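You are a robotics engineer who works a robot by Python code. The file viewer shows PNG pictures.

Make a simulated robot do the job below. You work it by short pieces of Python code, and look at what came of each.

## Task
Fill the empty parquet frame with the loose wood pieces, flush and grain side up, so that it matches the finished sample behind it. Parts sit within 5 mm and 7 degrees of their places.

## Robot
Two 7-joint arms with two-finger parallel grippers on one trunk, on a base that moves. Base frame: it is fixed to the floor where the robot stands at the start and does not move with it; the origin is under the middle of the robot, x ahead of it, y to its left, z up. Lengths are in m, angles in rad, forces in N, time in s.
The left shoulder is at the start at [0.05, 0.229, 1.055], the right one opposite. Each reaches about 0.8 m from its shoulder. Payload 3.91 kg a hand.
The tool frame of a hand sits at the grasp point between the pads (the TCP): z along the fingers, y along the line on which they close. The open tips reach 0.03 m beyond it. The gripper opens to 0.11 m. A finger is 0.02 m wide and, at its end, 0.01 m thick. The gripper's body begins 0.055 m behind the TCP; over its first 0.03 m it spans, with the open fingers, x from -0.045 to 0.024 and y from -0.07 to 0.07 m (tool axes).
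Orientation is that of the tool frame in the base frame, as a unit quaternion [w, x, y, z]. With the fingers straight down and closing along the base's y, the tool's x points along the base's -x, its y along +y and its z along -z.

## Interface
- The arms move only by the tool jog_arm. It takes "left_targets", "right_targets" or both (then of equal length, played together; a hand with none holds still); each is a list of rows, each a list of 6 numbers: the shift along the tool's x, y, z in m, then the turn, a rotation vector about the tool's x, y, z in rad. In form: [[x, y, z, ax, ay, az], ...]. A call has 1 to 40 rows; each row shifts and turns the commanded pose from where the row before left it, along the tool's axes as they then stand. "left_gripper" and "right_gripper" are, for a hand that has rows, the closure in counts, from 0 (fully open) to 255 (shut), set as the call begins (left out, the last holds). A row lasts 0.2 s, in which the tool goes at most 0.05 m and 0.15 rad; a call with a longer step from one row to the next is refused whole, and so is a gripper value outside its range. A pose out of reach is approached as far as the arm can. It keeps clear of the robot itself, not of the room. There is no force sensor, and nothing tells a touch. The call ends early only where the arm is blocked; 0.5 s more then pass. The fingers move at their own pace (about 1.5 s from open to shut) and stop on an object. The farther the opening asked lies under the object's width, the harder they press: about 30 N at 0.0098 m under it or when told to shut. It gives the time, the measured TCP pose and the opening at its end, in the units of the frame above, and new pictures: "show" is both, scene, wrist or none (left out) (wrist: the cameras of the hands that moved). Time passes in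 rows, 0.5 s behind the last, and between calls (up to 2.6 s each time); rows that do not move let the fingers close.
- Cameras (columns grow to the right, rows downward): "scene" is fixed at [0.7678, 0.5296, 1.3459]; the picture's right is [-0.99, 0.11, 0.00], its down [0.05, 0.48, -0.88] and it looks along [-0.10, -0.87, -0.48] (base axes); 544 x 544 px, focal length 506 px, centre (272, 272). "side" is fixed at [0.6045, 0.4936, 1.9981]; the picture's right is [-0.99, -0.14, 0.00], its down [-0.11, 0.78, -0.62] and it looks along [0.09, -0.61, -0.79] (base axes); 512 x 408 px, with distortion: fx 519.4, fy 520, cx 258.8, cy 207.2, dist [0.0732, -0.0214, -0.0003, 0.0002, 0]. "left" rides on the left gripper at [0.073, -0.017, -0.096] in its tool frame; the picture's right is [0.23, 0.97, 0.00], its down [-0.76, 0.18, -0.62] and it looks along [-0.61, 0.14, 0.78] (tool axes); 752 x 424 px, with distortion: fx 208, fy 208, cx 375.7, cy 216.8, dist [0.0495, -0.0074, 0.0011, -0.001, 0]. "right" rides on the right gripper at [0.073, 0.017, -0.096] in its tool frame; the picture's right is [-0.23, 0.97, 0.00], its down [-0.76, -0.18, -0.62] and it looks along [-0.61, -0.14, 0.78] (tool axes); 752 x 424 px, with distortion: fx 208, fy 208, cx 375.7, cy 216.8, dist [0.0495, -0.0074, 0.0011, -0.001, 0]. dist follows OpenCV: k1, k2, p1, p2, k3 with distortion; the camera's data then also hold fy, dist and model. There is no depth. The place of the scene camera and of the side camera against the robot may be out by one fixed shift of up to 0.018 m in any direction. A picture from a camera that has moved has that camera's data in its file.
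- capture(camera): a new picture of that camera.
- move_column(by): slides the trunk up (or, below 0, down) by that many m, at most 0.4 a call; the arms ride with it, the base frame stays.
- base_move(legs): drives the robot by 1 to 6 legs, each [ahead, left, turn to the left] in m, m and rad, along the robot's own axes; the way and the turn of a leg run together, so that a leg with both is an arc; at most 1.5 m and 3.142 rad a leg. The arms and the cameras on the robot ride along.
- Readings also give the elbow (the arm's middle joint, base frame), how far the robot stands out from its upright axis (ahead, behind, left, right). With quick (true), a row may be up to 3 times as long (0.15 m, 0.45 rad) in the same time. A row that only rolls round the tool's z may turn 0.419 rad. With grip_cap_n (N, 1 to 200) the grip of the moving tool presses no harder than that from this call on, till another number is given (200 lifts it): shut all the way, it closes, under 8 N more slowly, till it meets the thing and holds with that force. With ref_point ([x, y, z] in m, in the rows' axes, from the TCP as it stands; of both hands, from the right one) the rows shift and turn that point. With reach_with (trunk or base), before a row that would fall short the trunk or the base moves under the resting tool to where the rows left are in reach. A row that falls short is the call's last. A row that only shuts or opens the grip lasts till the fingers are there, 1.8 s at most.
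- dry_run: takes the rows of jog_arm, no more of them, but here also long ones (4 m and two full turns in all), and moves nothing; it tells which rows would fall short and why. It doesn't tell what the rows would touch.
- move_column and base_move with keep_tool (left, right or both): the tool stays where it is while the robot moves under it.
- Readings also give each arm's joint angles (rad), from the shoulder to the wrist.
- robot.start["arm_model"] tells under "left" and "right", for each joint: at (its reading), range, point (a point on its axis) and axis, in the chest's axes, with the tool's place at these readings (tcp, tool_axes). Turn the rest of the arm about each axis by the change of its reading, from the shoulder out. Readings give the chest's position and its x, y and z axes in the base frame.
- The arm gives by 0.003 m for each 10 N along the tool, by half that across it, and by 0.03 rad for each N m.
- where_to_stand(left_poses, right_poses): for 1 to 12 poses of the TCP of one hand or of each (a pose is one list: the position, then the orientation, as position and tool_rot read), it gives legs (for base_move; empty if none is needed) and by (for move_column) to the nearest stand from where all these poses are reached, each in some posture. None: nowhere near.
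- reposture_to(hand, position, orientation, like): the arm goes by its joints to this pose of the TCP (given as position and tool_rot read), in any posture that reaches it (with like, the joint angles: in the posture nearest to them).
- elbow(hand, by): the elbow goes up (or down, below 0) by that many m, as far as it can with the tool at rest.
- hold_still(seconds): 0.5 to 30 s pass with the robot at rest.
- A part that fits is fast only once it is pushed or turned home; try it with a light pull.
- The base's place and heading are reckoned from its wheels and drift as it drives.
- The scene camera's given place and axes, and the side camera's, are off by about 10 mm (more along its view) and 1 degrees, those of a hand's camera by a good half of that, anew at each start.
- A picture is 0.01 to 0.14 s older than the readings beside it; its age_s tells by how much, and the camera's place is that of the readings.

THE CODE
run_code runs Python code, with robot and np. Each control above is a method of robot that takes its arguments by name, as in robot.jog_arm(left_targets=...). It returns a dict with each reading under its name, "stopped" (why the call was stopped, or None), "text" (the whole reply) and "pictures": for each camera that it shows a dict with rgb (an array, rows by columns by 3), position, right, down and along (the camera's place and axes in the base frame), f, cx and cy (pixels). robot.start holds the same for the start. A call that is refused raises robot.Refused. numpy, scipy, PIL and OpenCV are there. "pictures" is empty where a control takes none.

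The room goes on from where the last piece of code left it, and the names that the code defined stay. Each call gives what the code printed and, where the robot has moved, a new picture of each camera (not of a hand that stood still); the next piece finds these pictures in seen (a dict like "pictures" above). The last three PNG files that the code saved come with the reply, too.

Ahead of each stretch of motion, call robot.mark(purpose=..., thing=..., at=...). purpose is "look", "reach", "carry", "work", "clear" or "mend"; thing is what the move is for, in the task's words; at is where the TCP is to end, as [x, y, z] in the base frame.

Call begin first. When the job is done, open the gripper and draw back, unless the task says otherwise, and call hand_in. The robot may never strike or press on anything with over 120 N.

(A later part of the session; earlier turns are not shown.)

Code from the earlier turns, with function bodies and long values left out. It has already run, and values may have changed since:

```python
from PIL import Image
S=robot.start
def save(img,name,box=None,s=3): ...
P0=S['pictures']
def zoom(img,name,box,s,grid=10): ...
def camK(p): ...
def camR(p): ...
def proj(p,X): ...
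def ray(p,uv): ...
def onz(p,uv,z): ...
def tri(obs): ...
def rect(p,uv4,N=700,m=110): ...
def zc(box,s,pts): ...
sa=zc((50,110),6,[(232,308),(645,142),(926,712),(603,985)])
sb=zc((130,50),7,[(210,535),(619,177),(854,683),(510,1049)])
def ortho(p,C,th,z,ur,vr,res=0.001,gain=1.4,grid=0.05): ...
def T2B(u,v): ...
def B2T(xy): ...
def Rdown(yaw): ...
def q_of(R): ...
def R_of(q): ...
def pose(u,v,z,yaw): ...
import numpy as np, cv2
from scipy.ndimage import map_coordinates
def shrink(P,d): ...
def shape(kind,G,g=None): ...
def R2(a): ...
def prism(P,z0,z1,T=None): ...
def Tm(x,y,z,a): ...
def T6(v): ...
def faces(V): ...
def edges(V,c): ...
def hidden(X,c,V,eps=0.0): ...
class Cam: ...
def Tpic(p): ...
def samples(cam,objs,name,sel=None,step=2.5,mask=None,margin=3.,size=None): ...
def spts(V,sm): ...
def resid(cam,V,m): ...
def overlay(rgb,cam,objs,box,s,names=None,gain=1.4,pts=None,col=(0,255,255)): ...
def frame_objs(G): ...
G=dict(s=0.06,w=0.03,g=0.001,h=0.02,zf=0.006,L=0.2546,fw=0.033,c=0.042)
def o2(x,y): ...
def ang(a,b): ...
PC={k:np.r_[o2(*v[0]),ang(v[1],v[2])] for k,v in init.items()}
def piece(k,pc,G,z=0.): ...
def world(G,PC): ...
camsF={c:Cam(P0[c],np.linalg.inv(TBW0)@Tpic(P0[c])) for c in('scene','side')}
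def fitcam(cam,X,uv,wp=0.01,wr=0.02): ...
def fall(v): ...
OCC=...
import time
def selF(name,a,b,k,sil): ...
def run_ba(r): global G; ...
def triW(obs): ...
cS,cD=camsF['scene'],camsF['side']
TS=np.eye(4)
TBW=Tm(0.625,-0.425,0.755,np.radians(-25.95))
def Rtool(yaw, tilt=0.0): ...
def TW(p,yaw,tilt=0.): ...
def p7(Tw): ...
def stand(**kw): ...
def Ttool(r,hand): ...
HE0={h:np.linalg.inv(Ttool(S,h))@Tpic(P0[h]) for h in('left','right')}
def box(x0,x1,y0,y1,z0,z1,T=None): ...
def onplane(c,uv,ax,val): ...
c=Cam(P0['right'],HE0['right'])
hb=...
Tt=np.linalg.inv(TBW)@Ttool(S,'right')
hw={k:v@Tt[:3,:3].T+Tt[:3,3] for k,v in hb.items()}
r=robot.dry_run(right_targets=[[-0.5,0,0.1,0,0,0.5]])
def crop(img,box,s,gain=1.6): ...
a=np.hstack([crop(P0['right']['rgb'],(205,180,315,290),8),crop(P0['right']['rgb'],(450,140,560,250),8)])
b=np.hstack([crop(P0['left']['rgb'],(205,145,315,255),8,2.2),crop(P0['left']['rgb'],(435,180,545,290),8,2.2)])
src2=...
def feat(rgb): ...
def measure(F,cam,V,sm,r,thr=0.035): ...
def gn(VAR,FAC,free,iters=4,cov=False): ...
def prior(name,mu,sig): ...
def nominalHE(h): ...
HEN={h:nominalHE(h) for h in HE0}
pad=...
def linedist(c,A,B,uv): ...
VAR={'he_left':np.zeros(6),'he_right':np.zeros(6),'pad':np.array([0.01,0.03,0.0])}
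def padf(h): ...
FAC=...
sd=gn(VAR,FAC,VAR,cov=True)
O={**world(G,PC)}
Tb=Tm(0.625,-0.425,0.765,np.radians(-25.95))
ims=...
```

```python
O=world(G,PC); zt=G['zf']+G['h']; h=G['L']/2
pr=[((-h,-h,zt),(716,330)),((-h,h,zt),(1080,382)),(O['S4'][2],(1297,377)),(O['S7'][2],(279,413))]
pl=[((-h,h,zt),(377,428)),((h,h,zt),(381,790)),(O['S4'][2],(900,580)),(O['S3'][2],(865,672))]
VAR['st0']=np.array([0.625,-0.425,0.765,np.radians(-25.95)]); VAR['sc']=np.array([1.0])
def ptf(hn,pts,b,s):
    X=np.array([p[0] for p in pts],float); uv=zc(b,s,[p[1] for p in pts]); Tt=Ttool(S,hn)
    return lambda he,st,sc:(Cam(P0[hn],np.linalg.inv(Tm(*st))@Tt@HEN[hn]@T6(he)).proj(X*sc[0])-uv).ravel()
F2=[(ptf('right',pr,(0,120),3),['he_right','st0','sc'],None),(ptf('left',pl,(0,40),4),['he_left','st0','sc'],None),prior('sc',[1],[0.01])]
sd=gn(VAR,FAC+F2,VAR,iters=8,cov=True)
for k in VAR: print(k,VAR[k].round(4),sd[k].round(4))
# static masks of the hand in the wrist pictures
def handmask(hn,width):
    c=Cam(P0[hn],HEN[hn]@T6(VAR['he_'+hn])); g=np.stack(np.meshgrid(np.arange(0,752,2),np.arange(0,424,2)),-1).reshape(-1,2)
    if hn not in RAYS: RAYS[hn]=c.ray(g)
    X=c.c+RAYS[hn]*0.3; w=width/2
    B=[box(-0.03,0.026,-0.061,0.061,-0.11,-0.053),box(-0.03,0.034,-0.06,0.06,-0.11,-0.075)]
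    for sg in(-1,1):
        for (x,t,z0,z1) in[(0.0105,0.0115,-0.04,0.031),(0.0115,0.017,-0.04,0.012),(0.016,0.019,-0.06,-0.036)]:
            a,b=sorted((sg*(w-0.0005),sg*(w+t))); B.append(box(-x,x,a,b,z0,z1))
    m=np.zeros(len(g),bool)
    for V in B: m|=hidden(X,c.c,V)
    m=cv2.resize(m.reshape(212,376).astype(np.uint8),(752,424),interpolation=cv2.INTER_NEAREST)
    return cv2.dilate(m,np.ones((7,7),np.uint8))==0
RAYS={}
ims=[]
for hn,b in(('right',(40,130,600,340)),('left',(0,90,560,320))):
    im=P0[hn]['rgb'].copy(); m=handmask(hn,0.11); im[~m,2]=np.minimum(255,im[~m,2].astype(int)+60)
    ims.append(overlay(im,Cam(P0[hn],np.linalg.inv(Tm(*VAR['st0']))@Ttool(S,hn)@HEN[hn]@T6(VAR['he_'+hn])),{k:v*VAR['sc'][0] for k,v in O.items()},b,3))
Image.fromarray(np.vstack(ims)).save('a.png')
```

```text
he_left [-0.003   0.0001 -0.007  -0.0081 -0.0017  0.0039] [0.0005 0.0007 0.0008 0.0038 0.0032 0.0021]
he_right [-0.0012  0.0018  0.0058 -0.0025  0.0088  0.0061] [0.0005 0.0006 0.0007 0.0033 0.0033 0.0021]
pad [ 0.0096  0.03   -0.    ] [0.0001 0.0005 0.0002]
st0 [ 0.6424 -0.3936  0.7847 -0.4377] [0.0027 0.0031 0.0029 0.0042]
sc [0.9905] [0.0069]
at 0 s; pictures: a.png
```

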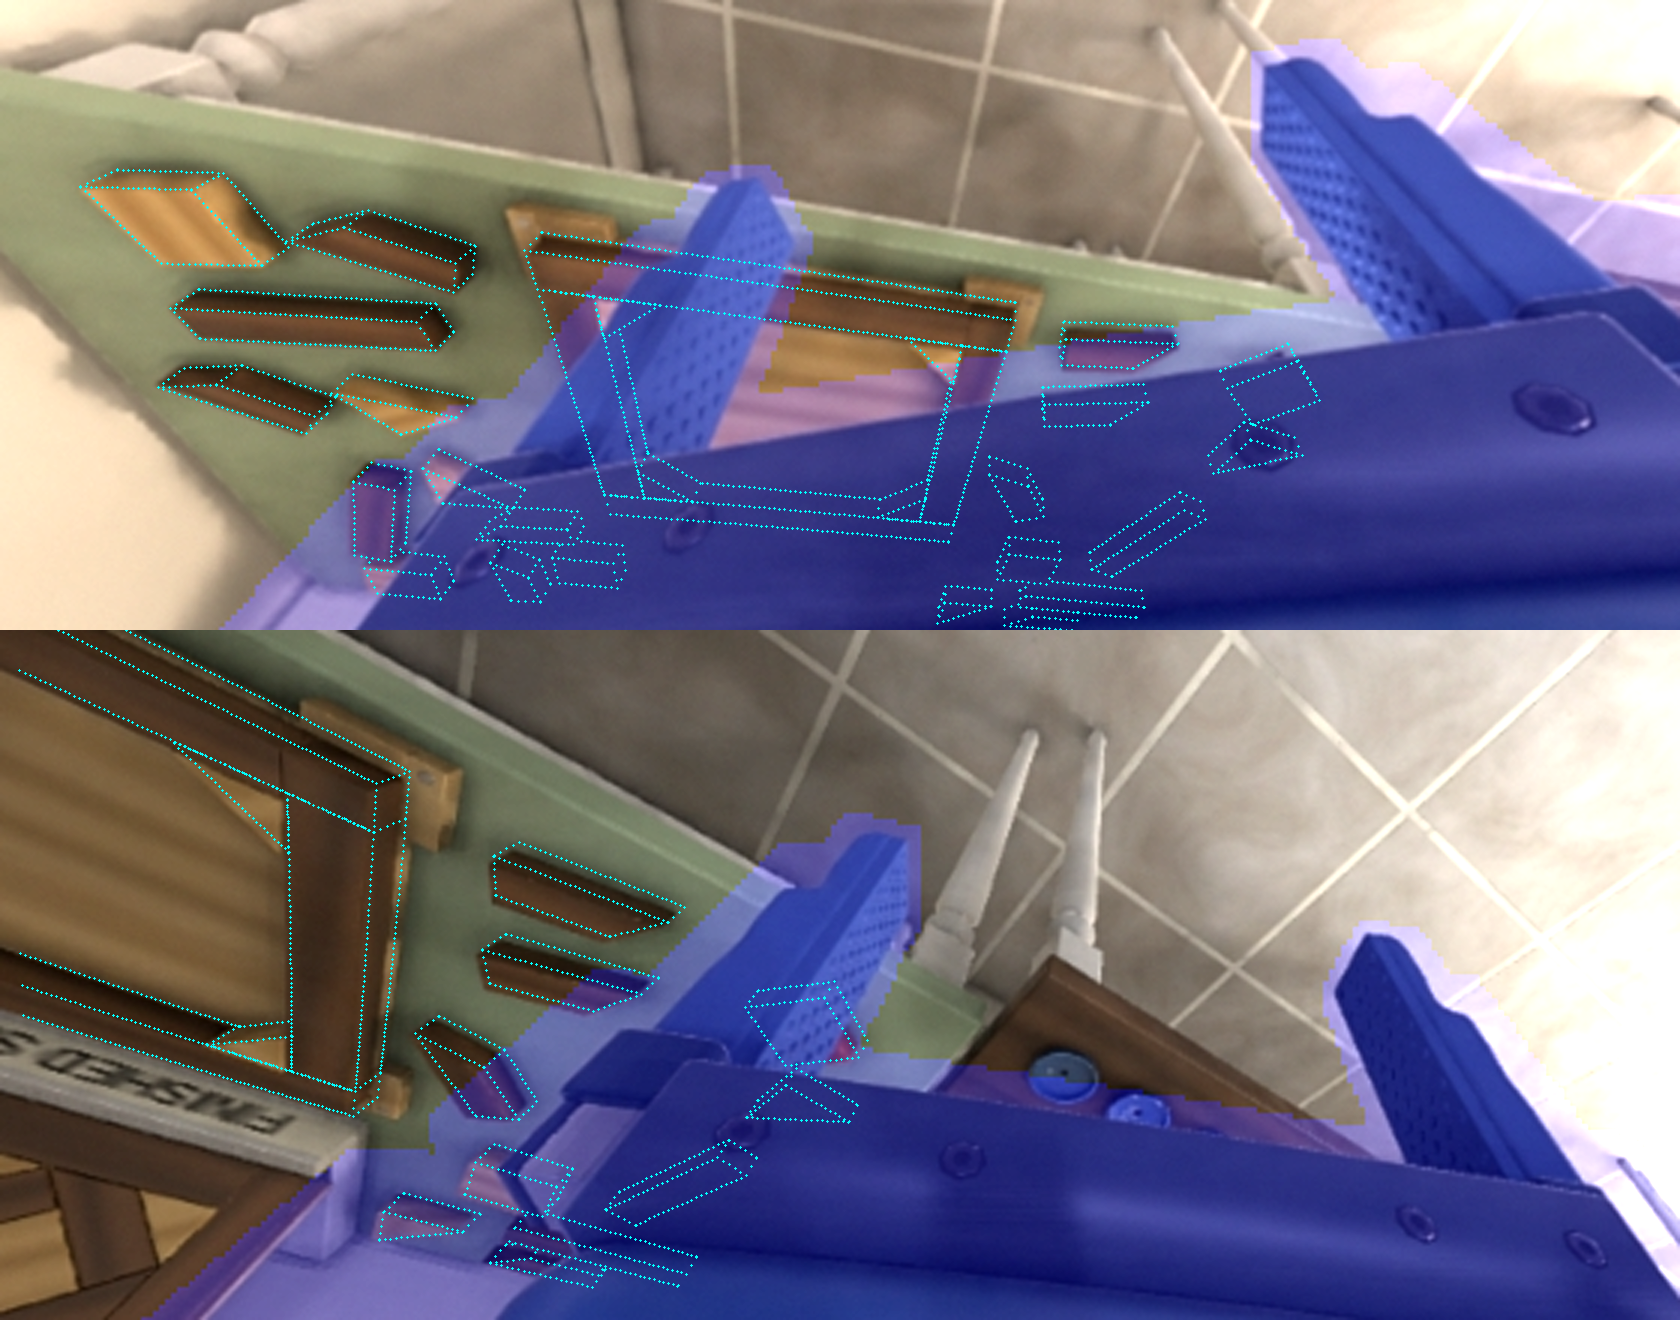

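```python
src3=r'''
GK=['s','w','g','h','zf','L','fw','c']
def Gd(g): return dict(zip(GK,g))
_sc={}
def cshape(kind,g):
    key=(kind,g[0],g[1],g[2])
    if key not in _sc:
        if len(_sc)>3000: _sc.clear()
        _sc[key]=shape(kind,Gd(g))
    return _sc[key]
_fc={}
def cframe(g):
    key=g.tobytes()
    if key not in _fc:
        if len(_fc)>300: _fc.clear()
        _fc[key]=frame_objs(Gd(g))
    return _fc[key]
def pV(nm,pc,g):
    z=g[4] if nm.endswith('f') else 0.
    return prism(cshape(nm[0],g),z,z+g[3],Tm(pc[0],pc[1],0,pc[2]))
def worldV(state):
    O=dict(cframe(VAR['G']))
    for k in state: O[k]=pV(k,VAR[k],VAR['G'])
    O.update(OCC); return O
def iT(T):
    o=np.eye(4); o[:3,:3]=T[:3,:3].T; o[:3,3]=-T[:3,:3].T@T[:3,3]; return o
def T6(v):
    T=np.eye(4); T[:3,:3]=cv2.Rodrigues(np.array(v[3:6],float))[0]; T[:3,3]=v[:3]; return T
def handmask(hn,width):
    c=Cam(P0[hn],HEN[hn]@T6(VAR['he_'+hn])); g=np.stack(np.meshgrid(np.arange(0,752,2),np.arange(0,424,2)),-1).reshape(-1,2)
    if hn not in RAYS: RAYS[hn]=c.ray(g)
    X=c.c+RAYS[hn]*0.3; w=width/2
    B=[box(-0.024,0.024,-0.058,0.058,-0.11,-0.055),box(-0.025,0.03,-0.058,0.058,-0.11,-0.08)]
    for sg in(-1,1):
        for (x,t,z0,z1) in[(0.0105,0.0105,-0.04,0.0305),(0.011,0.015,-0.04,0.011),(0.013,0.015,-0.06,-0.041)]:
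            a,b=sorted((sg*(w-0.0003),sg*(w+t))); B.append(box(-x,x,a,b,z0,z1))
    m=np.zeros(len(g),bool)
    for V in B: m|=hidden(X,c.c,V)
    m=cv2.resize(m.reshape(212,376).astype(np.uint8),(752,424),interpolation=cv2.INTER_NEAREST)
    return cv2.dilate(m,np.ones((7,7),np.uint8))==0
class Shot:
    def __init__(s,pic,hn,Tt,st,state,width,held=None):
        s.p=pic; s.hn=hn; s.Tt=Tt; s.st=st; s.state=list(state); s.width=width; s.held=held
        s.id='n%d'%len(SHOTS); SHOTS.append(s); VAR[s.id]=np.zeros(6); s.F=feat(pic['rgb']); s.fac=[]; s.M={}
        s.mask=handmask(hn,width) if hn in HEN else None
        s.vars=['he_'+hn,st,s.id] if hn in HEN else ['fx_'+hn]
    def camf(s,*a):
        if s.hn in HEN: return Cam(s.p,iT(Tm(*a[1]))@s.Tt@T6(a[2])@HEN[s.hn]@T6(a[0]))
        return Cam(s.p,FX0[s.hn]@T6(a[0]))
    def cam(s): return s.camf(*[VAR[v] for v in s.vars])
    def tool(s): return iT(Tm(*VAR[s.st]))@s.Tt@T6(VAR[s.id])
    def objs(s):
        O=worldV(s.state)
        if s.held: T=s.tool(); O[s.held]=heldV(s.held,VAR[s.held],VAR['G'])@T[:3,:3].T+T[:3,3]
        return O
    def meas(s,r,sel=None,names=None,maxd=2.):
        O=s.objs(); c=s.cam(); s.fac=[]; s.M={}; nv=len(s.vars); fr=[]; sig=0.5 if s.hn in HEN else 0.4
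        for nm in O:
            if nm[0]=='_' or (names is not None and nm not in names) or np.linalg.norm(O[nm].mean(0)-c.c)>maxd: continue
            sm=samples(c,O,nm,sel or selF,step=4 if s.hn in HEN else 2.5,margin=3 if s.hn in HEN else 2,mask=s.mask,size=s.p['rgb'].shape)
            if len(sm)==0: continue
            m=measure(s.F,c,O[nm],sm,r)
            if len(m[0])==0: continue
            s.M[nm]=m
            if nm[0] in 'FC': fr.append((nm,m))
            elif nm==s.held: s.fac.append((lambda he,hp,g,nm=nm,m=m:resid(Cam(s.p,HEN[s.hn]@T6(he)),heldV(nm,hp,g),m)/sig,['he_'+s.hn,nm,'G'],1.))
            else: s.fac.append((lambda *a,nm=nm,m=m:resid(s.camf(*a[:nv]),pV(nm,a[nv],a[nv+1]),m)/sig,s.vars+[nm,'G'],1.))
        if fr:
            def f(*a):
                c=s.camf(*a[:nv]); Fo=cframe(a[nv]); return np.concatenate([resid(c,Fo[nm],m) for nm,m in fr])/sig
            s.fac.append((f,s.vars+['G'],1.))
        if s.hn in HEN: s.fac.append(prior(s.id,np.zeros(6),[0.0005]*3+[0.0015]*3))
    def rms(s):
        r=np.concatenate([f[0](*[VAR[v] for v in f[1]]) for f in s.fac if f[2]]+[np.zeros(1)])*0.5
        return len(r),round(float(np.median(abs(r))),2)
    def show(s,name,box=(0,0,752,330),sc=2.4,gain=1.5,pts=True):
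        P=np.concatenate([m[1] for m in s.M.values()]) if s.M and pts else None
        a=overlay(s.p['rgb'],s.cam(),s.objs(),box,sc,gain=gain,pts=P)
        if name: Image.fromarray(a).save(name)
        return a
'''
open('vis3.py','w').write(src3); exec(src3)
SHOTS=[]; FX0={c:camsF[c].T.copy() for c in camsF}
VAR['G']=np.array([G[k] for k in GK]); VAR.pop('sc',None)
for k in PC: VAR[k]=PC[k].copy()
STATE=list(PC)
OCC={'_sample':prism(np.array([(-1,-1),(1,-1),(1,1),(-1,1)])*0.162,-0.03,0,TS),'_stand':box(0.21,0.42,-0.157,0.16,0,0.026),'_lip':box(0.21,0.228,-0.157,0.16,0,0.046)}
for c in camsF: VAR['fx_'+c]=np.zeros(6)
sh0=[Shot(P0[c],c,None,None,STATE,0) for c in camsF]+[Shot(P0[hn],hn,Ttool(S,hn),'st0',STATE,0.11) for hn in('left','right')]
VAR['shift']=np.zeros(3)
def fxprior(c):
    Tg=Tpic(P0[c])
    def f(fx,st,sh):
        T=Tm(*st)@FX0[c]@T6(fx); D=iT(Tg)@T
        return np.r_[(D[:3,3]-Tg[:3,:3].T@sh)/[0.007,0.007,0.012],cv2.Rodrigues(D[:3,:3])[0].ravel()/0.012]
    return (f,['fx_'+c,'st0','shift'],None)
def fing(c,hn,X,uv):
    Tt=Ttool(S,hn); X=np.array(X)@Tt[:3,:3].T+Tt[:3,3]
    return (lambda fx,st:(Cam(P0[c],Tm(*st)@FX0[c]@T6(fx)).proj(X)-uv).ravel()/0.8,['fx_'+c,'st0'],None)
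FING=[fing('scene','right',[(-0.01,-0.055,0.03),(0.01,-0.055,0.03)],zc((440,70),5,[(185,841),(252,843)])),
      fing('scene','left',[(-0.01,-0.055,0.03),(0.01,-0.055,0.03)],zc((400,60),2.5,[(298,751),(348,750)])),
      fing('side','right',[(-0.01,0.062,0.03),(0.01,0.062,0.03)],zc((408,180),8,[(202,968),(286,978)]))]
BASE=[(padf(h),['he_'+h,'pad'],2.) for h in HEN]+[prior('he_'+h,np.zeros(6),[0.004]*3+[0.008]*3) for h in HEN]+[prior('pad',[0.01,0.03,0],[0.0005,0.0005,0.0002])]
BASE+=[fxprior(c) for c in camsF]+[prior('shift',np.zeros(3),[0.01]*3)]+FING+[(lambda g:np.array([(g[5]-8**.5*(g[0]+g[1]))/0.002]),['G'],None)]
t=time.time()
for r_ in(3,2,1.5):
    for s_ in sh0: s_.meas(r_ if s_.hn in HEN else 1.5)
    sd=gn(VAR,BASE+sum([s_.fac for s_ in SHOTS],[]),VAR,iters=4,cov=True)
    print([s_.rms() for s_ in sh0],VAR['G'].round(4),VAR['st0'].round(4),time.time()-t)
for k in['G','st0','he_left','he_right','shift','pad']: print(k,VAR[k].round(4),sd[k].round(4))
print([f[0](*[VAR[v] for v in f[1]]).round(1) for f in FING+[fxprior(c) for c in camsF]])
Image.fromarray(np.vstack([sh0[3].show(None,(40,130,600,340),3),sh0[2].show(None,(0,90,560,320),3)])).save('a.png')
```

```text
[(879, 0.14), (679, 0.14), (172, 0.1), (208, 0.15)] [0.0564 0.0301 0.0014 0.019  0.009  0.2443 0.0324 0.04  ] [ 0.6334 -0.3864  0.7986 -0.4509] 3.121507406234741
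[(886, 0.14), (688, 0.14), (252, 0.1), (206, 0.16)] [0.0564 0.0301 0.0014 0.0189 0.0091 0.2442 0.0324 0.04  ] [ 0.6334 -0.3865  0.7989 -0.4523] 6.671507358551025
[(886, 0.14), (685, 0.14), (251, 0.1), (207, 0.16)] [0.0564 0.0301 0.0014 0.0189 0.0091 0.2443 0.0324 0.0401] [ 0.6334 -0.3866  0.7989 -0.4523] 10.146959781646729
G [0.0564 0.0301 0.0014 0.0189 0.0091 0.2443 0.0324 0.0401] [0.0002 0.0002 0.0002 0.0001 0.0002 0.0008 0.0002 0.0003]
st0 [ 0.6334 -0.3866  0.7989 -0.4523] [0.0011 0.0015 0.001  0.0018]
he_left [-0.0015  0.0012 -0.0084 -0.0046 -0.0118  0.0046] [0.0003 0.0004 0.0006 0.0018 0.0019 0.0017]
he_right [-0.0014  0.0014  0.005  -0.0075  0.0101  0.0069] [0.0004 0.0004 0.0006 0.002  0.0024 0.0017]
shift [0.0018 0.0035 0.0028] [0.0047 0.0057 0.0055]
pad [0.0096 0.0299 0.0002] [0.0001 0.0005 0.0002]
[array([ 2.8,  0.6,  0.4, -0.4]), array([ 2.3,  0.7, -0.8, -0.1]), array([-0.3, -1.4, -0.8, -1.4]), array([ 0.7, -1. , -0.4,  0.7,  0.2, -1.3]), array([-0.9,  0.7,  0.7,  0.2, -0.5,  0.2])]
at 0 s; pictures: a.png
```

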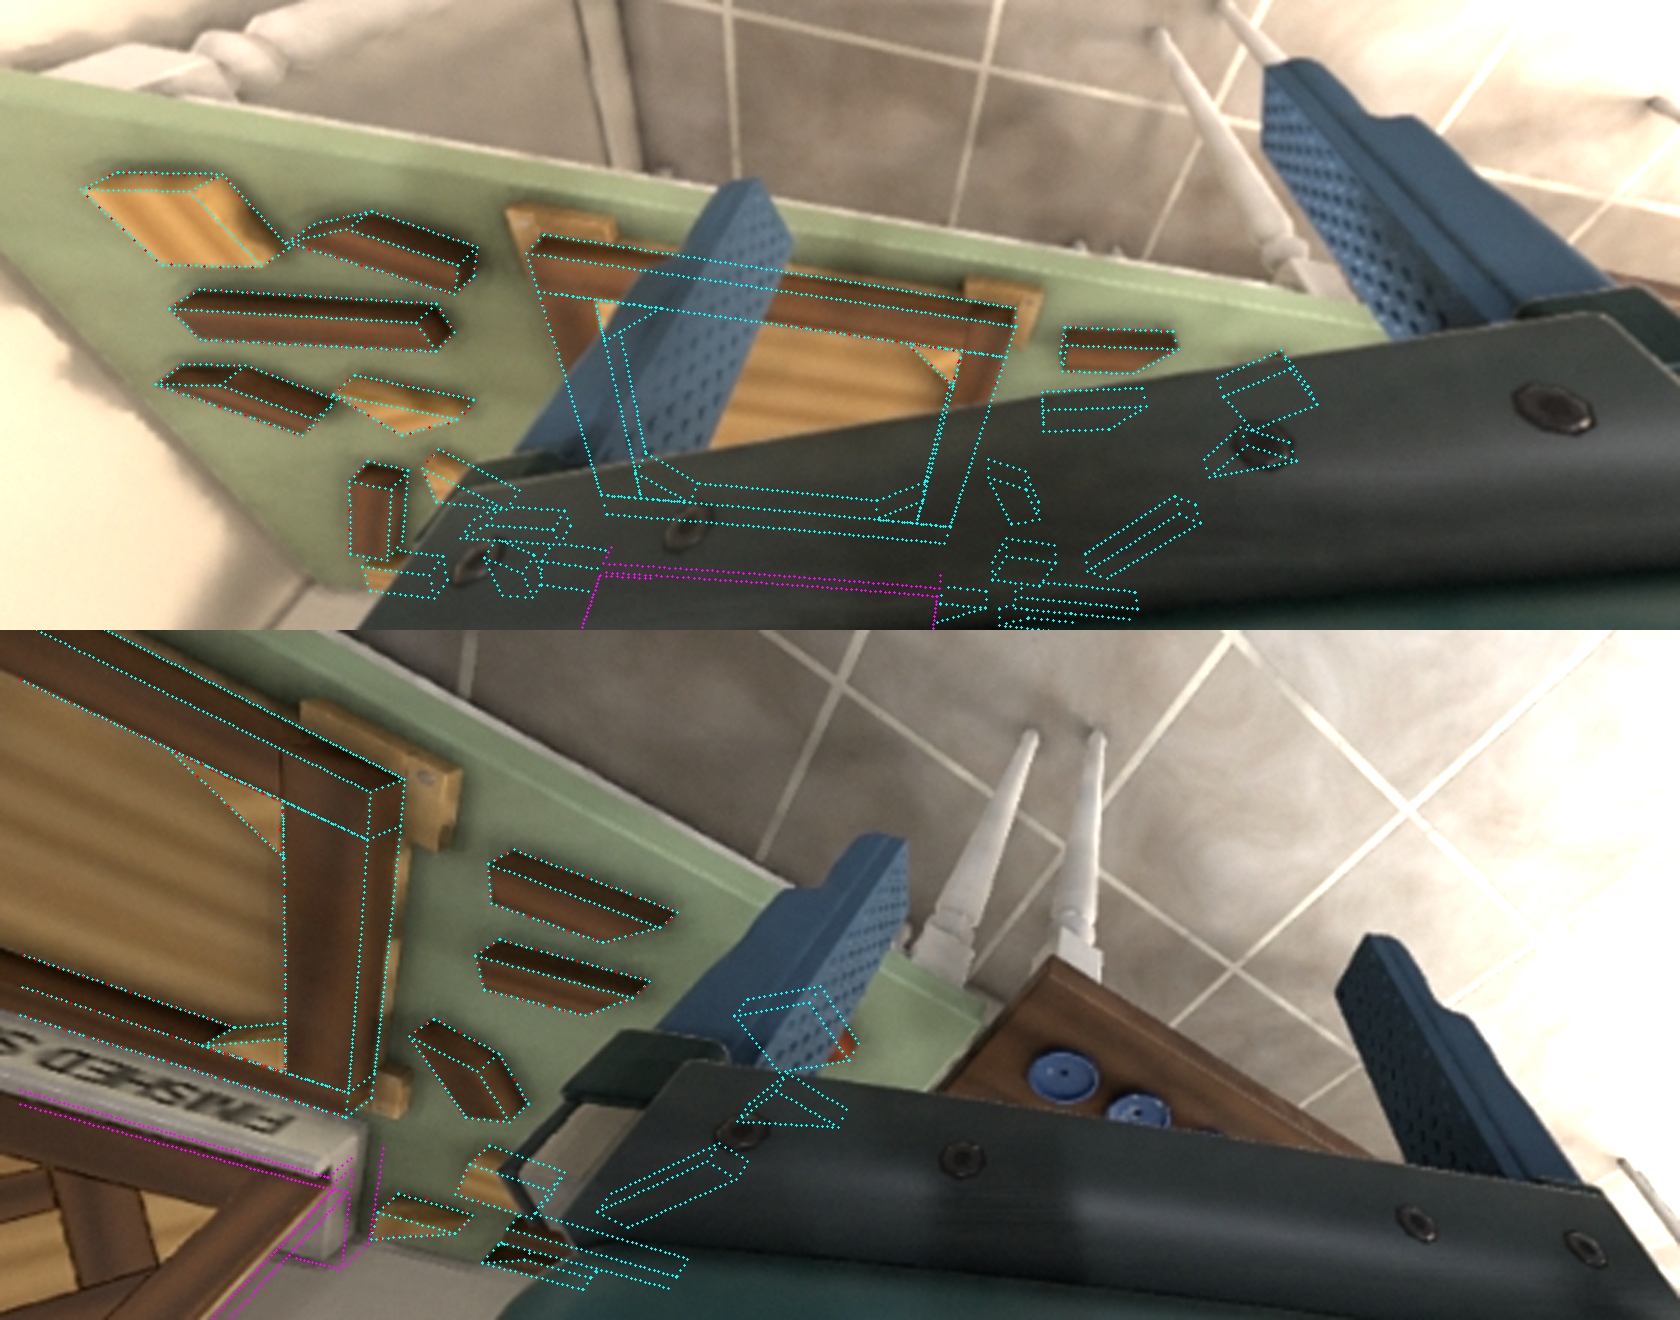

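```python
cS,cD,cL,cR=[s_.cam() for s_ in sh0]
SP=np.array([triW([(cS,a),(cD,b)])[0] for a,b in zip(sa,sb)]); print(SP)
cs=SP.mean(0); ey=np.array([0,1.,0]); ex=(SP[0]-SP[3]+SP[1]-SP[2]); ex-=ey*(ex@ey); ex/=np.linalg.norm(ex)
TS=np.eye(4); TS[:3,:3]=np.c_[ex,ey,np.cross(ex,ey)]; TS[:3,3]=cs
print('table corners',cS.onz([(398,227),(302,521),(210,201)],0).round(3),cD.onz([(427,147),(271,85),(72,283)],0).round(3))
print('wall floor',cS.onz([(414,442),(500,462),(380,432)],-0.8).round(3),cD.onz([(415,293),(510,341)],-0.8).round(3))
# wall corner: vertical line seen by three cameras
obs=[(cS,(205,100)),(cS,(202,20)),(cD,(272,10)),(cD,(272,70)),(cR,zc((0,120),3,[(400,645)])[0])]
A=[];b=[]
for c,uv in obs:
    v=c.ray(uv)[0][:2]; n=np.array([-v[1],v[0]])/np.linalg.norm(v); A.append(n); b.append(n@c.c[:2])
x=np.linalg.lstsq(np.array(A),np.array(b),rcond=None)[0]; print('wall corner',x,(np.array(A)@x-b).round(4))
OCC={'_sample':prism(np.array([(-1,-1),(1,-1),(1,1),(-1,1)])*0.155,-0.028,0,TS),'_stand':box(0.203,0.405,-0.154,0.154,0,0.025),'_lip':box(0.203,0.22,-0.154,0.154,0,0.045)}
for k in STATE: print(k,VAR[k][:2].round(4),np.degrees(VAR[k][2]).round(1))
a=sh0[0].show(None,(0,110,300,400),4,pts=False); Image.fromarray(a).save('a.png')
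Image.fromarray(np.hstack([crop(P0['left']['rgb'],(60,240,210,400),6,2.5),crop(P0['right']['rgb'],(60,240,210,400),6,1.5)])).save('b.png')
```

```text
[[ 0.3498  0.1218  0.2909]
 [ 0.349  -0.1224  0.2913]
 [ 0.2409 -0.1201  0.0752]
 [ 0.2419  0.1202  0.0711]]
table corners [[-0.183 -0.487  0.   ]
 [-0.192  0.493  0.   ]
 [ 0.402 -0.48   0.   ]] [[-0.182 -0.489  0.   ]
 [ 0.401 -0.475  0.   ]
 [ 0.392  0.488  0.   ]]
wall floor [[-0.341 -0.502 -0.8  ]
 [-0.624 -0.513 -0.8  ]
 [-0.221 -0.507 -0.8  ]] [[-0.334 -0.494 -0.8  ]
 [-0.728 -0.503 -0.8  ]]
wall corner [ 0.41416811 -0.49990764] [ 0.0003  0.002  -0.0031  0.0002  0.0006]
S1 [0.3407 0.3108] -91.2
S2 [0.0908 0.2151] -152.4
S3 [-0.0505  0.2311] 105.4
S4 [-0.1249  0.2278] 99.4
L1 [0.2902 0.3332] -90.5
L2 [0.1402 0.358 ] -22.1
Q1 [0.2151 0.2504] -93.9
X [-0.1082  0.3766] -39.5
T1 [0.3368 0.201 ] 133.2
T2 [-0.0156  0.4067] 122.8
S5 [ 0.3315 -0.2733] 178.2
S6 [ 0.2231 -0.2401] -89.7
S7 [ 0.0568 -0.3781] -125.7
S8 [-0.1214 -0.2343] -108.4
L3 [ 0.2204 -0.3638] -18.3
L4 [-0.0438 -0.3127] -83.6
Q2 [ 0.3417 -0.3771] -100.9
Q3 [-0.1231 -0.3474] 11.4
Q4 [ 0.3064 -0.2131] -11.1
T3 [ 0.1479 -0.2692] -139.9
T4 [ 0.0343 -0.2862] -102.5
at 0 s; pictures: a.png, b.png
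```

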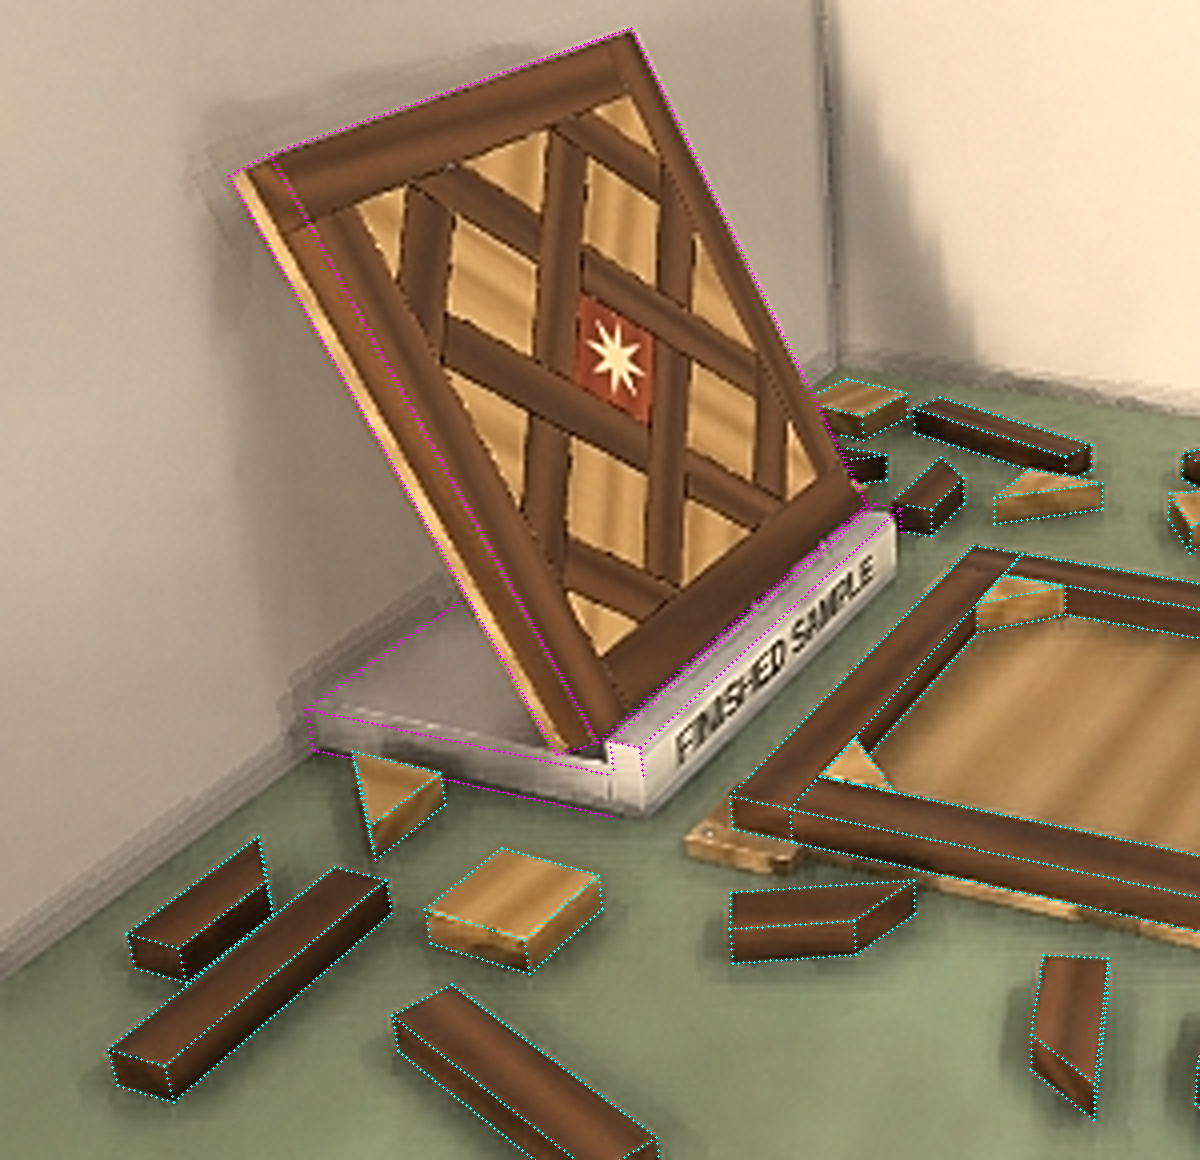

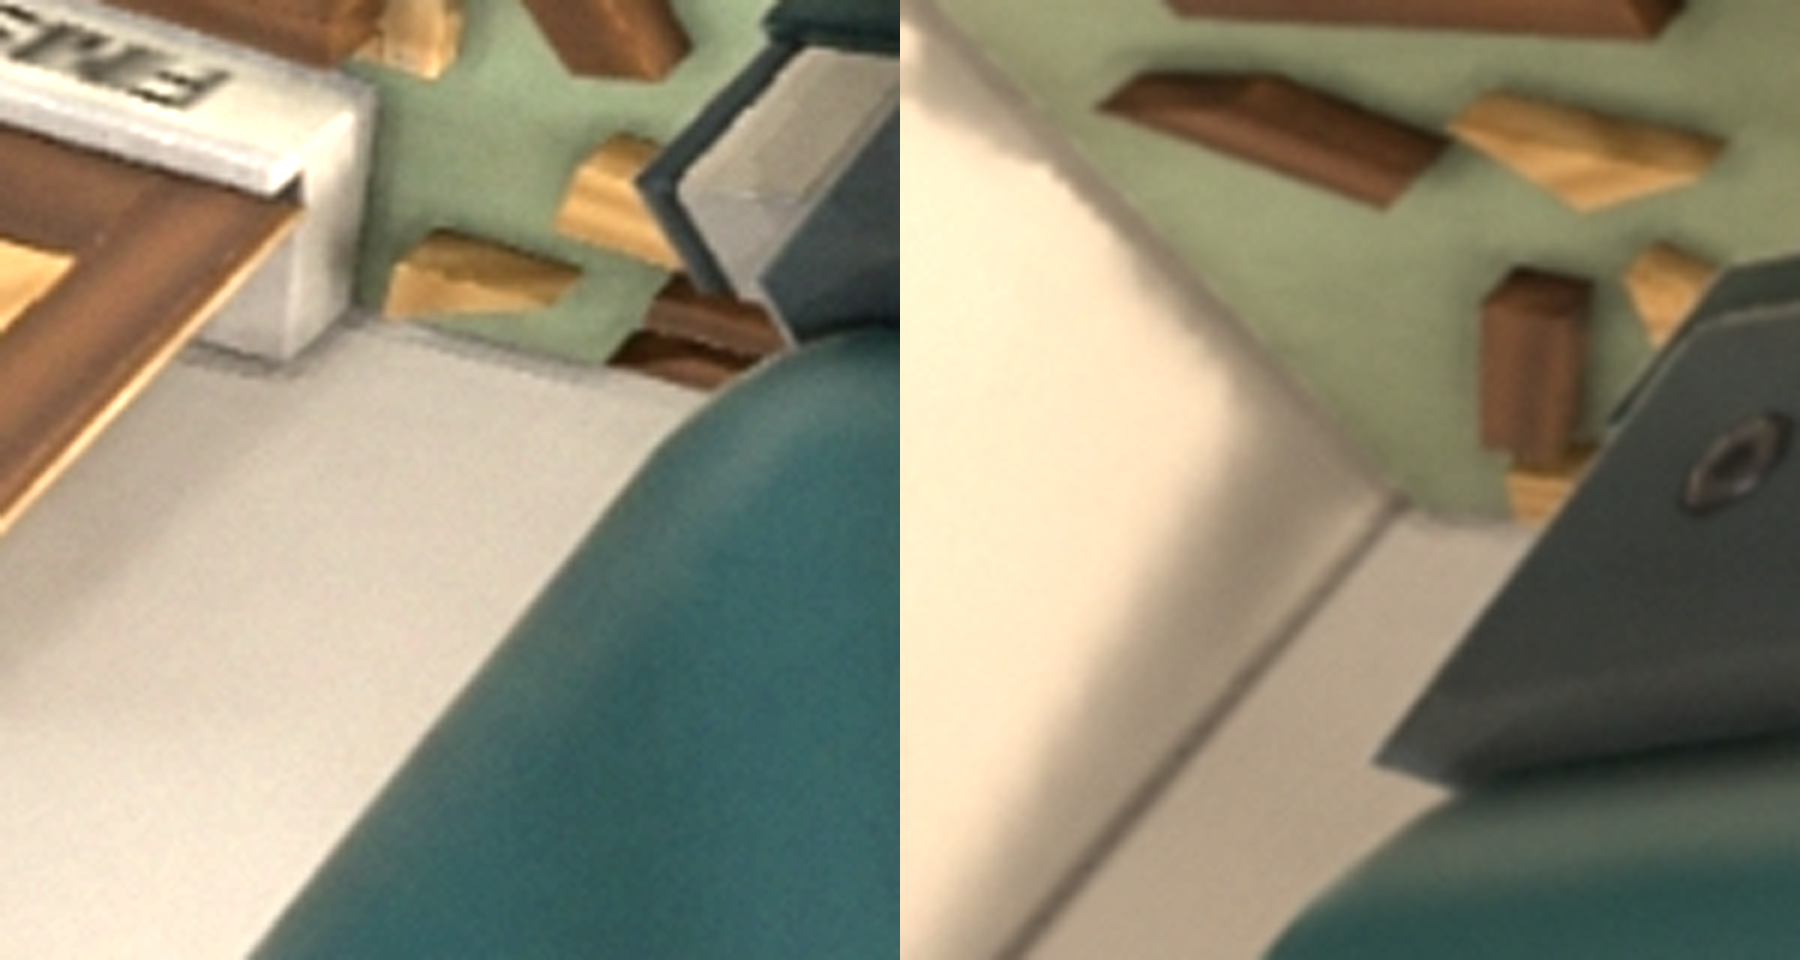

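```python
src4=r'''
AM=robot.start['arm_model']
class Arm:
    def __init__(s,hn):
        m=AM[hn]; s.hn=hn; s.q0=np.array(m['at']); s.lim=np.array(m['range']); s.P=np.array(m['point']); s.A=np.array(m['axis']); s.A/=np.linalg.norm(s.A,axis=1,keepdims=True)
        R=np.array(m['tool_axes']).T; U,_,Vt=np.linalg.svd(R); s.T0=np.eye(4); s.T0[:3,:3]=U@Vt; s.T0[:3,3]=m['tcp']
    def fk(s,q):
        R=np.eye(3); t=np.zeros(3); P=[];A=[]
        for i in range(7):
            P.append(R@s.P[i]+t); A.append(R@s.A[i])
            Ri=cv2.Rodrigues(s.A[i]*(q[i]-s.q0[i]))[0]; t=t+R@(s.P[i]-Ri@s.P[i]); R=R@Ri
        T=np.eye(4); T[:3,:3]=R; T[:3,3]=t; return T@s.T0,np.array(P),np.array(A)
    def ik(s,Td,q,iters=40,qr=None,kn=0.):
        q=np.array(q,float)
        for it in range(iters):
            T,P,A=s.fk(q); e=np.r_[Td[:3,3]-T[:3,3],0.3*cv2.Rodrigues(Td[:3,:3]@T[:3,:3].T)[0].ravel()]
            if np.linalg.norm(e)<2e-4 and (kn==0 or it>3): break
            J=np.r_[np.cross(A,T[:3,3]-P).T,0.3*A.T]; act=np.ones(7,bool)
            for _ in range(3):
                Jm=J*act; Jp=Jm.T@np.linalg.inv(Jm@Jm.T+1e-4*np.eye(6)); d=Jp@e
                if kn and it<3: z=kn*(qr-q)*act; d=d+z-Jp@(Jm@z)
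                bad=act&(((q<=s.lim[:,0]+1e-3)&(d<0))|((q>=s.lim[:,1]-1e-3)&(d>0)))
                if not bad.any(): break
                act&=~bad
            d*=min(1,0.3/max(abs(d).max(),1e-9)); q=np.clip(q+d,s.lim[:,0],s.lim[:,1])
        return q,np.linalg.norm(e)
ARM={h:Arm(h) for h in('left','right')}
def interp(T0,T1,t):
    T=np.eye(4); rv=cv2.Rodrigues(T0[:3,:3].T@T1[:3,:3])[0].ravel(); T[:3,:3]=T0[:3,:3]@cv2.Rodrigues(rv*t)[0]; T[:3,3]=T0[:3,3]*(1-t)+T1[:3,3]*t; return T
def gridpts(x0,x1,y0,y1,z0,z1,d=0.012):
    g=np.stack(np.meshgrid(*[np.linspace(a,b,max(2,int((b-a)/d)+1)) for a,b in((x0,x1),(y0,y1),(z0,z1))]),-1).reshape(-1,3)
    return g[(np.isclose(g,[x0,y0,z0])|np.isclose(g,[x1,y1,z1])).any(1)]
def handpts(hn,w=0.05):
    cy=-0.017 if hn=='left' else 0.017; a=np.linspace(0,2*np.pi,16,endpoint=False)
    return np.r_[gridpts(-0.025,0.027,-0.059,0.059,-0.10,-0.055),gridpts(-0.047,-0.02,-0.02,0.02,-0.098,-0.058),gridpts(0.058,0.098,cy-0.02,cy+0.02,-0.125,-0.085),
      gridpts(-0.012,0.012,-w/2-0.016,w/2+0.016,-0.055,0.01),np.concatenate([np.c_[0.043*np.cos(a),0.043*np.sin(a),np.full(16,z)] for z in(-0.10,-0.125,-0.15)])]
HP={h:handpts(h) for h in ARM}
def sdf_env(X):
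    d=[0.406-X[:,0],X[:,1]+0.495]
    Y=(X-TS[:3,3])@TS[:3,:3]; q=abs(Y-[0,0,-0.014])-[0.156,0.156,0.015]; d.append(np.linalg.norm(np.maximum(q,0),axis=1)+np.minimum(q.max(1),0))
    q=abs(X-[0.304,0,0.022])-[0.102,0.156,0.023]; d.append(np.linalg.norm(np.maximum(q,0),axis=1)+np.minimum(q.max(1),0))
    q=abs(X-[0.11,0.5,-0.02])-[0.3,1.0,0.05]; d.append(np.linalg.norm(np.maximum(q,0),axis=1)+np.minimum(q.max(1),0))
    return np.array(d)
def handclear(hn,Tw): return sdf_env(HP[hn]@Tw[:3,:3].T+Tw[:3,3])[:4].min(1)
def armspheres(hn,q,Tc):
    T,P,A=ARM[hn].fk(q); P=P@Tc[:3,:3].T+Tc[:3,3]; t=np.linspace(0,1,7)[:,None]
    X=np.r_[P[1]+t*(P[3]-P[1]),P[3]+t*(P[5]-P[3])]; r=np.r_[np.full(6,0.05),0.07,0.07,0.055,np.full(4,0.045),0.055]
    return X,r
def armclear(hn,q,Tc):
    X,r=armspheres(hn,q,Tc); return (sdf_env(X)-r).min(1)
def Chest(u,v,hd,z=1.0553): return Tm(u,v,z-0.799,np.radians(hd))
def simpath(hn,q,Tc,poses,n=8):
    "min-norm tracking; returns end q, worst error, worst clearances"
    worst=0; cl=np.full(5,9.); Ti=iT(Tc); T0=Tc@ARM[hn].fk(q)[0]
    for T1 in poses:
        for t in np.arange(1,n+1)/n:
            q,e=ARM[hn].ik(Ti@interp(T0,T1,t),q); worst=max(worst,e); cl=np.minimum(cl,armclear(hn,q,Tc))
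        T0=T1
    return q,worst,cl
'''
open('kin.py','w').write(src4); exec(src4)
def grasp_xy(k,pc=None):
    pc=VAR[k] if pc is None else pc
    o={'S':(0.006,0),'T':(0,0.019)}.get(k[0],(0,0)); return pc[:2]+R2(pc[2])@np.array(o)
def wrap(a): return (a+180)%360-180
def test(hn,st,names,tilts={},z=1.0553):
    Tc=Chest(*st,z=z); print(hn,st,z,'shoulder',(Tc@np.r_[ARM[hn].P[1],1])[:3].round(3))
    qh,e,_=simpath(hn,ARM[hn].q0,Tc,[TW((0.03,0,0.1),st[2])])
    for k in names:
        a=np.degrees(VAR[k][2]); ys=[wrap(a+d) for d in((0,90,180,270) if k[0] in 'QX' else (0,180))]
        for y in ys:
            if abs(wrap(y-st[2]))>150: continue
            Tg=TW((*grasp_xy(k),0.04),y,tilts.get(k,0)*(1 if abs(y)<90 else -1)); Th=Tg.copy(); Th[2,3]+=0.06
            q,e,cl=simpath(hn,qh,Tc,[Th,Tg],5)
            print('  ',k,'yaw %4.0f'%y,'err %.3f'%e,'q',q.round(1),'arm',cl.round(2),'hand',handclear(hn,Tg).round(3))
test('left',(-0.38,0.14,-25),['S1','T1','L1','Q1','L2','S2','T2','S3','S4','X'],{'T1':20})
test('right',(-0.38,0.14,-25),['Q3','S8','L4','T4','S7','T3','S3','S4','X'])
```

```text
left (-0.38, 0.14, -25) 1.0553 shoulder [-0.238  0.326  0.256]
   S1 yaw  -91 err 0.000 q [ 1.5  0.8 -1.4  0.8  1.5 -1.6 -1.2] arm [0.01 0.5  0.05 0.18 0.13] hand [0.006 0.752 0.103 0.114]
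   S1 yaw   89 err 0.000 q [ 1.5  0.8 -1.4  0.8  1.5 -1.6  2. ] arm [0.01 0.5  0.05 0.18 0.13] hand [0.006 0.701 0.053 0.094]
   T1 yaw  -47 err 0.000 q [ 1.4  0.8 -1.4  1.2  1.4 -1.2 -0. ] arm [0.07 0.49 0.03 0.14 0.12] hand [ 0.037  0.639 -0.008 -0.007]
   L1 yaw  -91 err 0.000 q [ 1.4  1.  -1.4  1.2  1.5 -1.6 -1. ] arm [0.06 0.51 0.09 0.19 0.13] hand [0.057 0.781 0.13  0.14 ]
   L1 yaw   89 err 0.000 q [ 1.4  1.  -1.4  1.2  1.5 -1.6  2.1] arm [0.06 0.51 0.09 0.19 0.13] hand [0.057 0.73  0.079 0.112]
   Q1 yaw  -94 err 0.000 q [ 1.4  1.  -1.4  1.6  1.5 -1.6 -0.7] arm [0.14 0.49 0.08 0.15 0.13] hand [0.13  0.697 0.05  0.07 ]
   Q1 yaw   -4 err 0.000 q [ 1.4  1.  -1.4  1.6  1.5 -1.6  0.9] arm [0.14 0.49 0.08 0.15 0.13] hand [0.143 0.685 0.037 0.053]
   Q1 yaw   86 err 0.000 q [ 1.4  1.  -1.4  1.6  1.5 -1.6  2.5] arm [0.14 0.49 0.08 0.15 0.13] hand [0.13  0.645 0.018 0.08 ]
   L2 yaw  -22 err 0.000 q [ 1.4  1.5 -1.4  1.9  1.5 -1.5  0.5] arm [0.21 0.51 0.18 0.22 0.15] hand [0.215 0.789 0.17  0.159]
   S2 yaw -152 err 0.000 q [ 1.4  1.1 -1.4  2.1  1.5 -1.6 -1.3] arm [0.26 0.48 0.16 0.17 0.13] hand [0.232 0.643 0.104 0.084]
   S2 yaw   28 err 0.000 q [ 1.4  1.1 -1.4  2.1  1.5 -1.6  1.9] arm [0.26 0.48 0.16 0.17 0.13] hand [0.27  0.629 0.105 0.085]
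   T2 yaw  123 err 0.007 q [-0.   2.5 -0.7  2.5  1.9 -0.5  3. ] arm [0.27 0.52 0.23 0.24 0.14] hand [0.353 0.807 0.261 0.246]
   T2 yaw  -57 err 0.007 q [ 1.1  2.  -1.3  2.5  1.5 -1.3 -0. ] arm [0.27 0.52 0.23 0.24 0.14] hand [0.374 0.838 0.307 0.29 ]
   S3 yaw  105 err 0.093 q [ 2.5  1.7 -2.6  2.5  1.5 -1.5  3. ] arm [0.26 0.49 0.22 0.23 0.13] hand [0.394 0.637 0.231 0.208]
   S3 yaw  -75 err 0.017 q [ 0.8  1.1 -0.9  2.5  1.4 -1.8  0.4] arm [0.26 0.49 0.22 0.23 0.06] hand [0.395 0.681 0.232 0.21 ]
   S4 yaw   99 err 0.090 q [ 2.8 -0.2 -2.6  2.5  2.9 -0.3  3. ] arm [0.26 0.49 0.22 0.23 0.14] hand [0.469 0.632 0.299 0.277]
   S4 yaw  -81 err 0.069 q [ 0.8  0.8 -0.9  2.5  1.4 -2.   0.5] arm [0.26 0.49 0.22 0.23 0.01] hand [0.47  0.679 0.3   0.277]
   X yaw  -39 err 0.074 q [-0.2  2.6 -0.7  2.5  2.2 -0.4 -0.2] arm [0.27 0.52 0.23 0.24 0.13] hand [0.457 0.81  0.356 0.337]
   X yaw   51 err 0.074 q [-0.2  2.6 -0.7  2.5  2.2 -0.4  1.4] arm [0.27 0.52 0.23 0.24 0.13] hand [0.453 0.772 0.343 0.325]
   X yaw -129 err 0.074 q [-0.2  2.6 -0.7  2.5  2.2 -0.4 -1.7] arm [0.27 0.52 0.23 0.24 0.13] hand [0.45  0.815 0.343 0.325]
right (-0.38, 0.14, -25) 1.0553 shoulder [-0.431 -0.089  0.256]
   Q3 yaw   11 err 0.020 q [ 1.8  1.1 -1.9  1.9 -1.6  1.4 -3. ] arm [0.35 0.03 0.26 0.26 0.14] hand [0.479 0.084 0.351 0.331]
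   Q3 yaw  101 err 0.253 q [ 2.2  0.4 -2.6  2.3 -2.   0.9 -3. ] arm [0.35 0.04 0.26 0.26 0.09] hand [0.466 0.044 0.338 0.317]
   Q3 yaw -169 err 0.000 q [ 1.3  1.1 -1.3  1.8 -1.7  1.6  0. ] arm [0.35 0.03 0.26 0.26 0.14] hand [0.426 0.085 0.315 0.296]
   Q3 yaw  -79 err 0.000 q [ 1.3  1.1 -1.3  1.8 -1.7  1.6 -1.5] arm [0.35 0.03 0.26 0.26 0.14] hand [0.466 0.098 0.337 0.317]
   S8 yaw -108 err 0.000 q [ 1.3  1.  -1.3  2.1 -1.7  1.6 -0.7] arm [0.35 0.03 0.26 0.26 0.14] hand [0.463 0.204 0.294 0.271]
   S8 yaw   72 err 0.161 q [ 2.2  0.6 -2.6  2.4 -1.8  0.9 -3. ] arm [0.35 0.04 0.26 0.26 0.11] hand [0.465 0.161 0.3   0.278]
   L4 yaw  -84 err 0.000 q [ 1.4  0.9 -1.4  1.6 -1.7  1.6 -1.4] arm [0.34 0.04 0.24 0.25 0.14] hand [0.388 0.133 0.252 0.232]
   L4 yaw   96 err 0.232 q [ 2.1  0.6 -2.6  2.3 -2.3  0.9 -3. ] arm [0.34 0.06 0.24 0.25 0.08] hand [0.388 0.081 0.253 0.233]
   T4 yaw -103 err 0.000 q [ 1.4  0.5 -1.4  1.2 -1.7  1.6 -1.1] arm [0.3  0.09 0.22 0.22 0.13] hand [0.29  0.154 0.147 0.13 ]
   T4 yaw   77 err 0.211 q [ 2.1  0.4 -2.6  1.9 -2.   0.7 -3. ] arm [0.31 0.05 0.22 0.24 0.08] hand [0.29  0.108 0.172 0.158]
   S7 yaw -126 err 0.000 q [ 1.4  0.5 -1.4  0.9 -1.7  1.6 -1. ] arm [0.3  0.06 0.22 0.24 0.13] hand [0.265 0.057 0.202 0.191]
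   S7 yaw   54 err 0.193 q [ 2.1  0.5 -2.6  1.7 -1.8  0.7 -3. ] arm [0.31 0.05 0.22 0.24 0.08] hand [0.29  0.031 0.244 0.23 ]
   T3 yaw -140 err 0.012 q [ 1.5  0.1 -1.4  0.4 -1.7  1.5 -0.8] arm [0.21 0.16 0.14 0.17 0.14] hand [0.147 0.15  0.069 0.101]
   T3 yaw   40 err 0.277 q [ 1.8  0.6 -1.9  1.3 -1.7  1.3 -3. ] arm [0.24 0.07 0.16 0.21 0.15] hand [0.189 0.146 0.103 0.1  ]
   S3 yaw  105 err 0.265 q [ 1.8 -0.2 -1.9  1.6 -1.5  1.3 -3. ] arm [0.34 0.22 0.24 0.24 0.14] hand [0.394 0.628 0.231 0.209]
   S3 yaw  -75 err 0.047 q [ 1.6 -0.4 -1.7  1.4 -1.5  1.4 -0.4] arm [0.34 0.22 0.24 0.25 0.14] hand [0.395 0.681 0.232 0.21 ]
   S4 yaw   99 err 0.073 q [ 1.8 -0.4 -1.8  1.8 -1.4  1.2 -3. ] arm [0.35 0.21 0.26 0.26 0.14] hand [0.469 0.626 0.299 0.277]
   S4 yaw  -81 err 0.026 q [ 1.6 -0.4 -1.7  1.7 -1.6  1.5 -0. ] arm [0.35 0.21 0.26 0.26 0.14] hand [0.47  0.679 0.3   0.277]
   X yaw  -39 err 0.285 q [ 1.5 -0.4 -1.7  1.4 -1.5  1.5 -0.4] arm [0.35 0.24 0.25 0.24 0.12] hand [0.457 0.81  0.356 0.337]
   X yaw   51 err 0.284 q [ 1.2 -0.4 -1.5  1.4 -1.8  1.7 -2. ] arm [0.35 0.24 0.25 0.24 0.07] hand [0.453 0.794 0.343 0.325]
   X yaw -129 err 0.269 q [ 1.3 -0.4 -1.6  1.4 -1.7  1.6  1.1] arm [0.35 0.24 0.25 0.25 0.09] hand [0.423 0.815 0.343 0.325]
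at 0 s; pictures: none, as the robot has not moved
```

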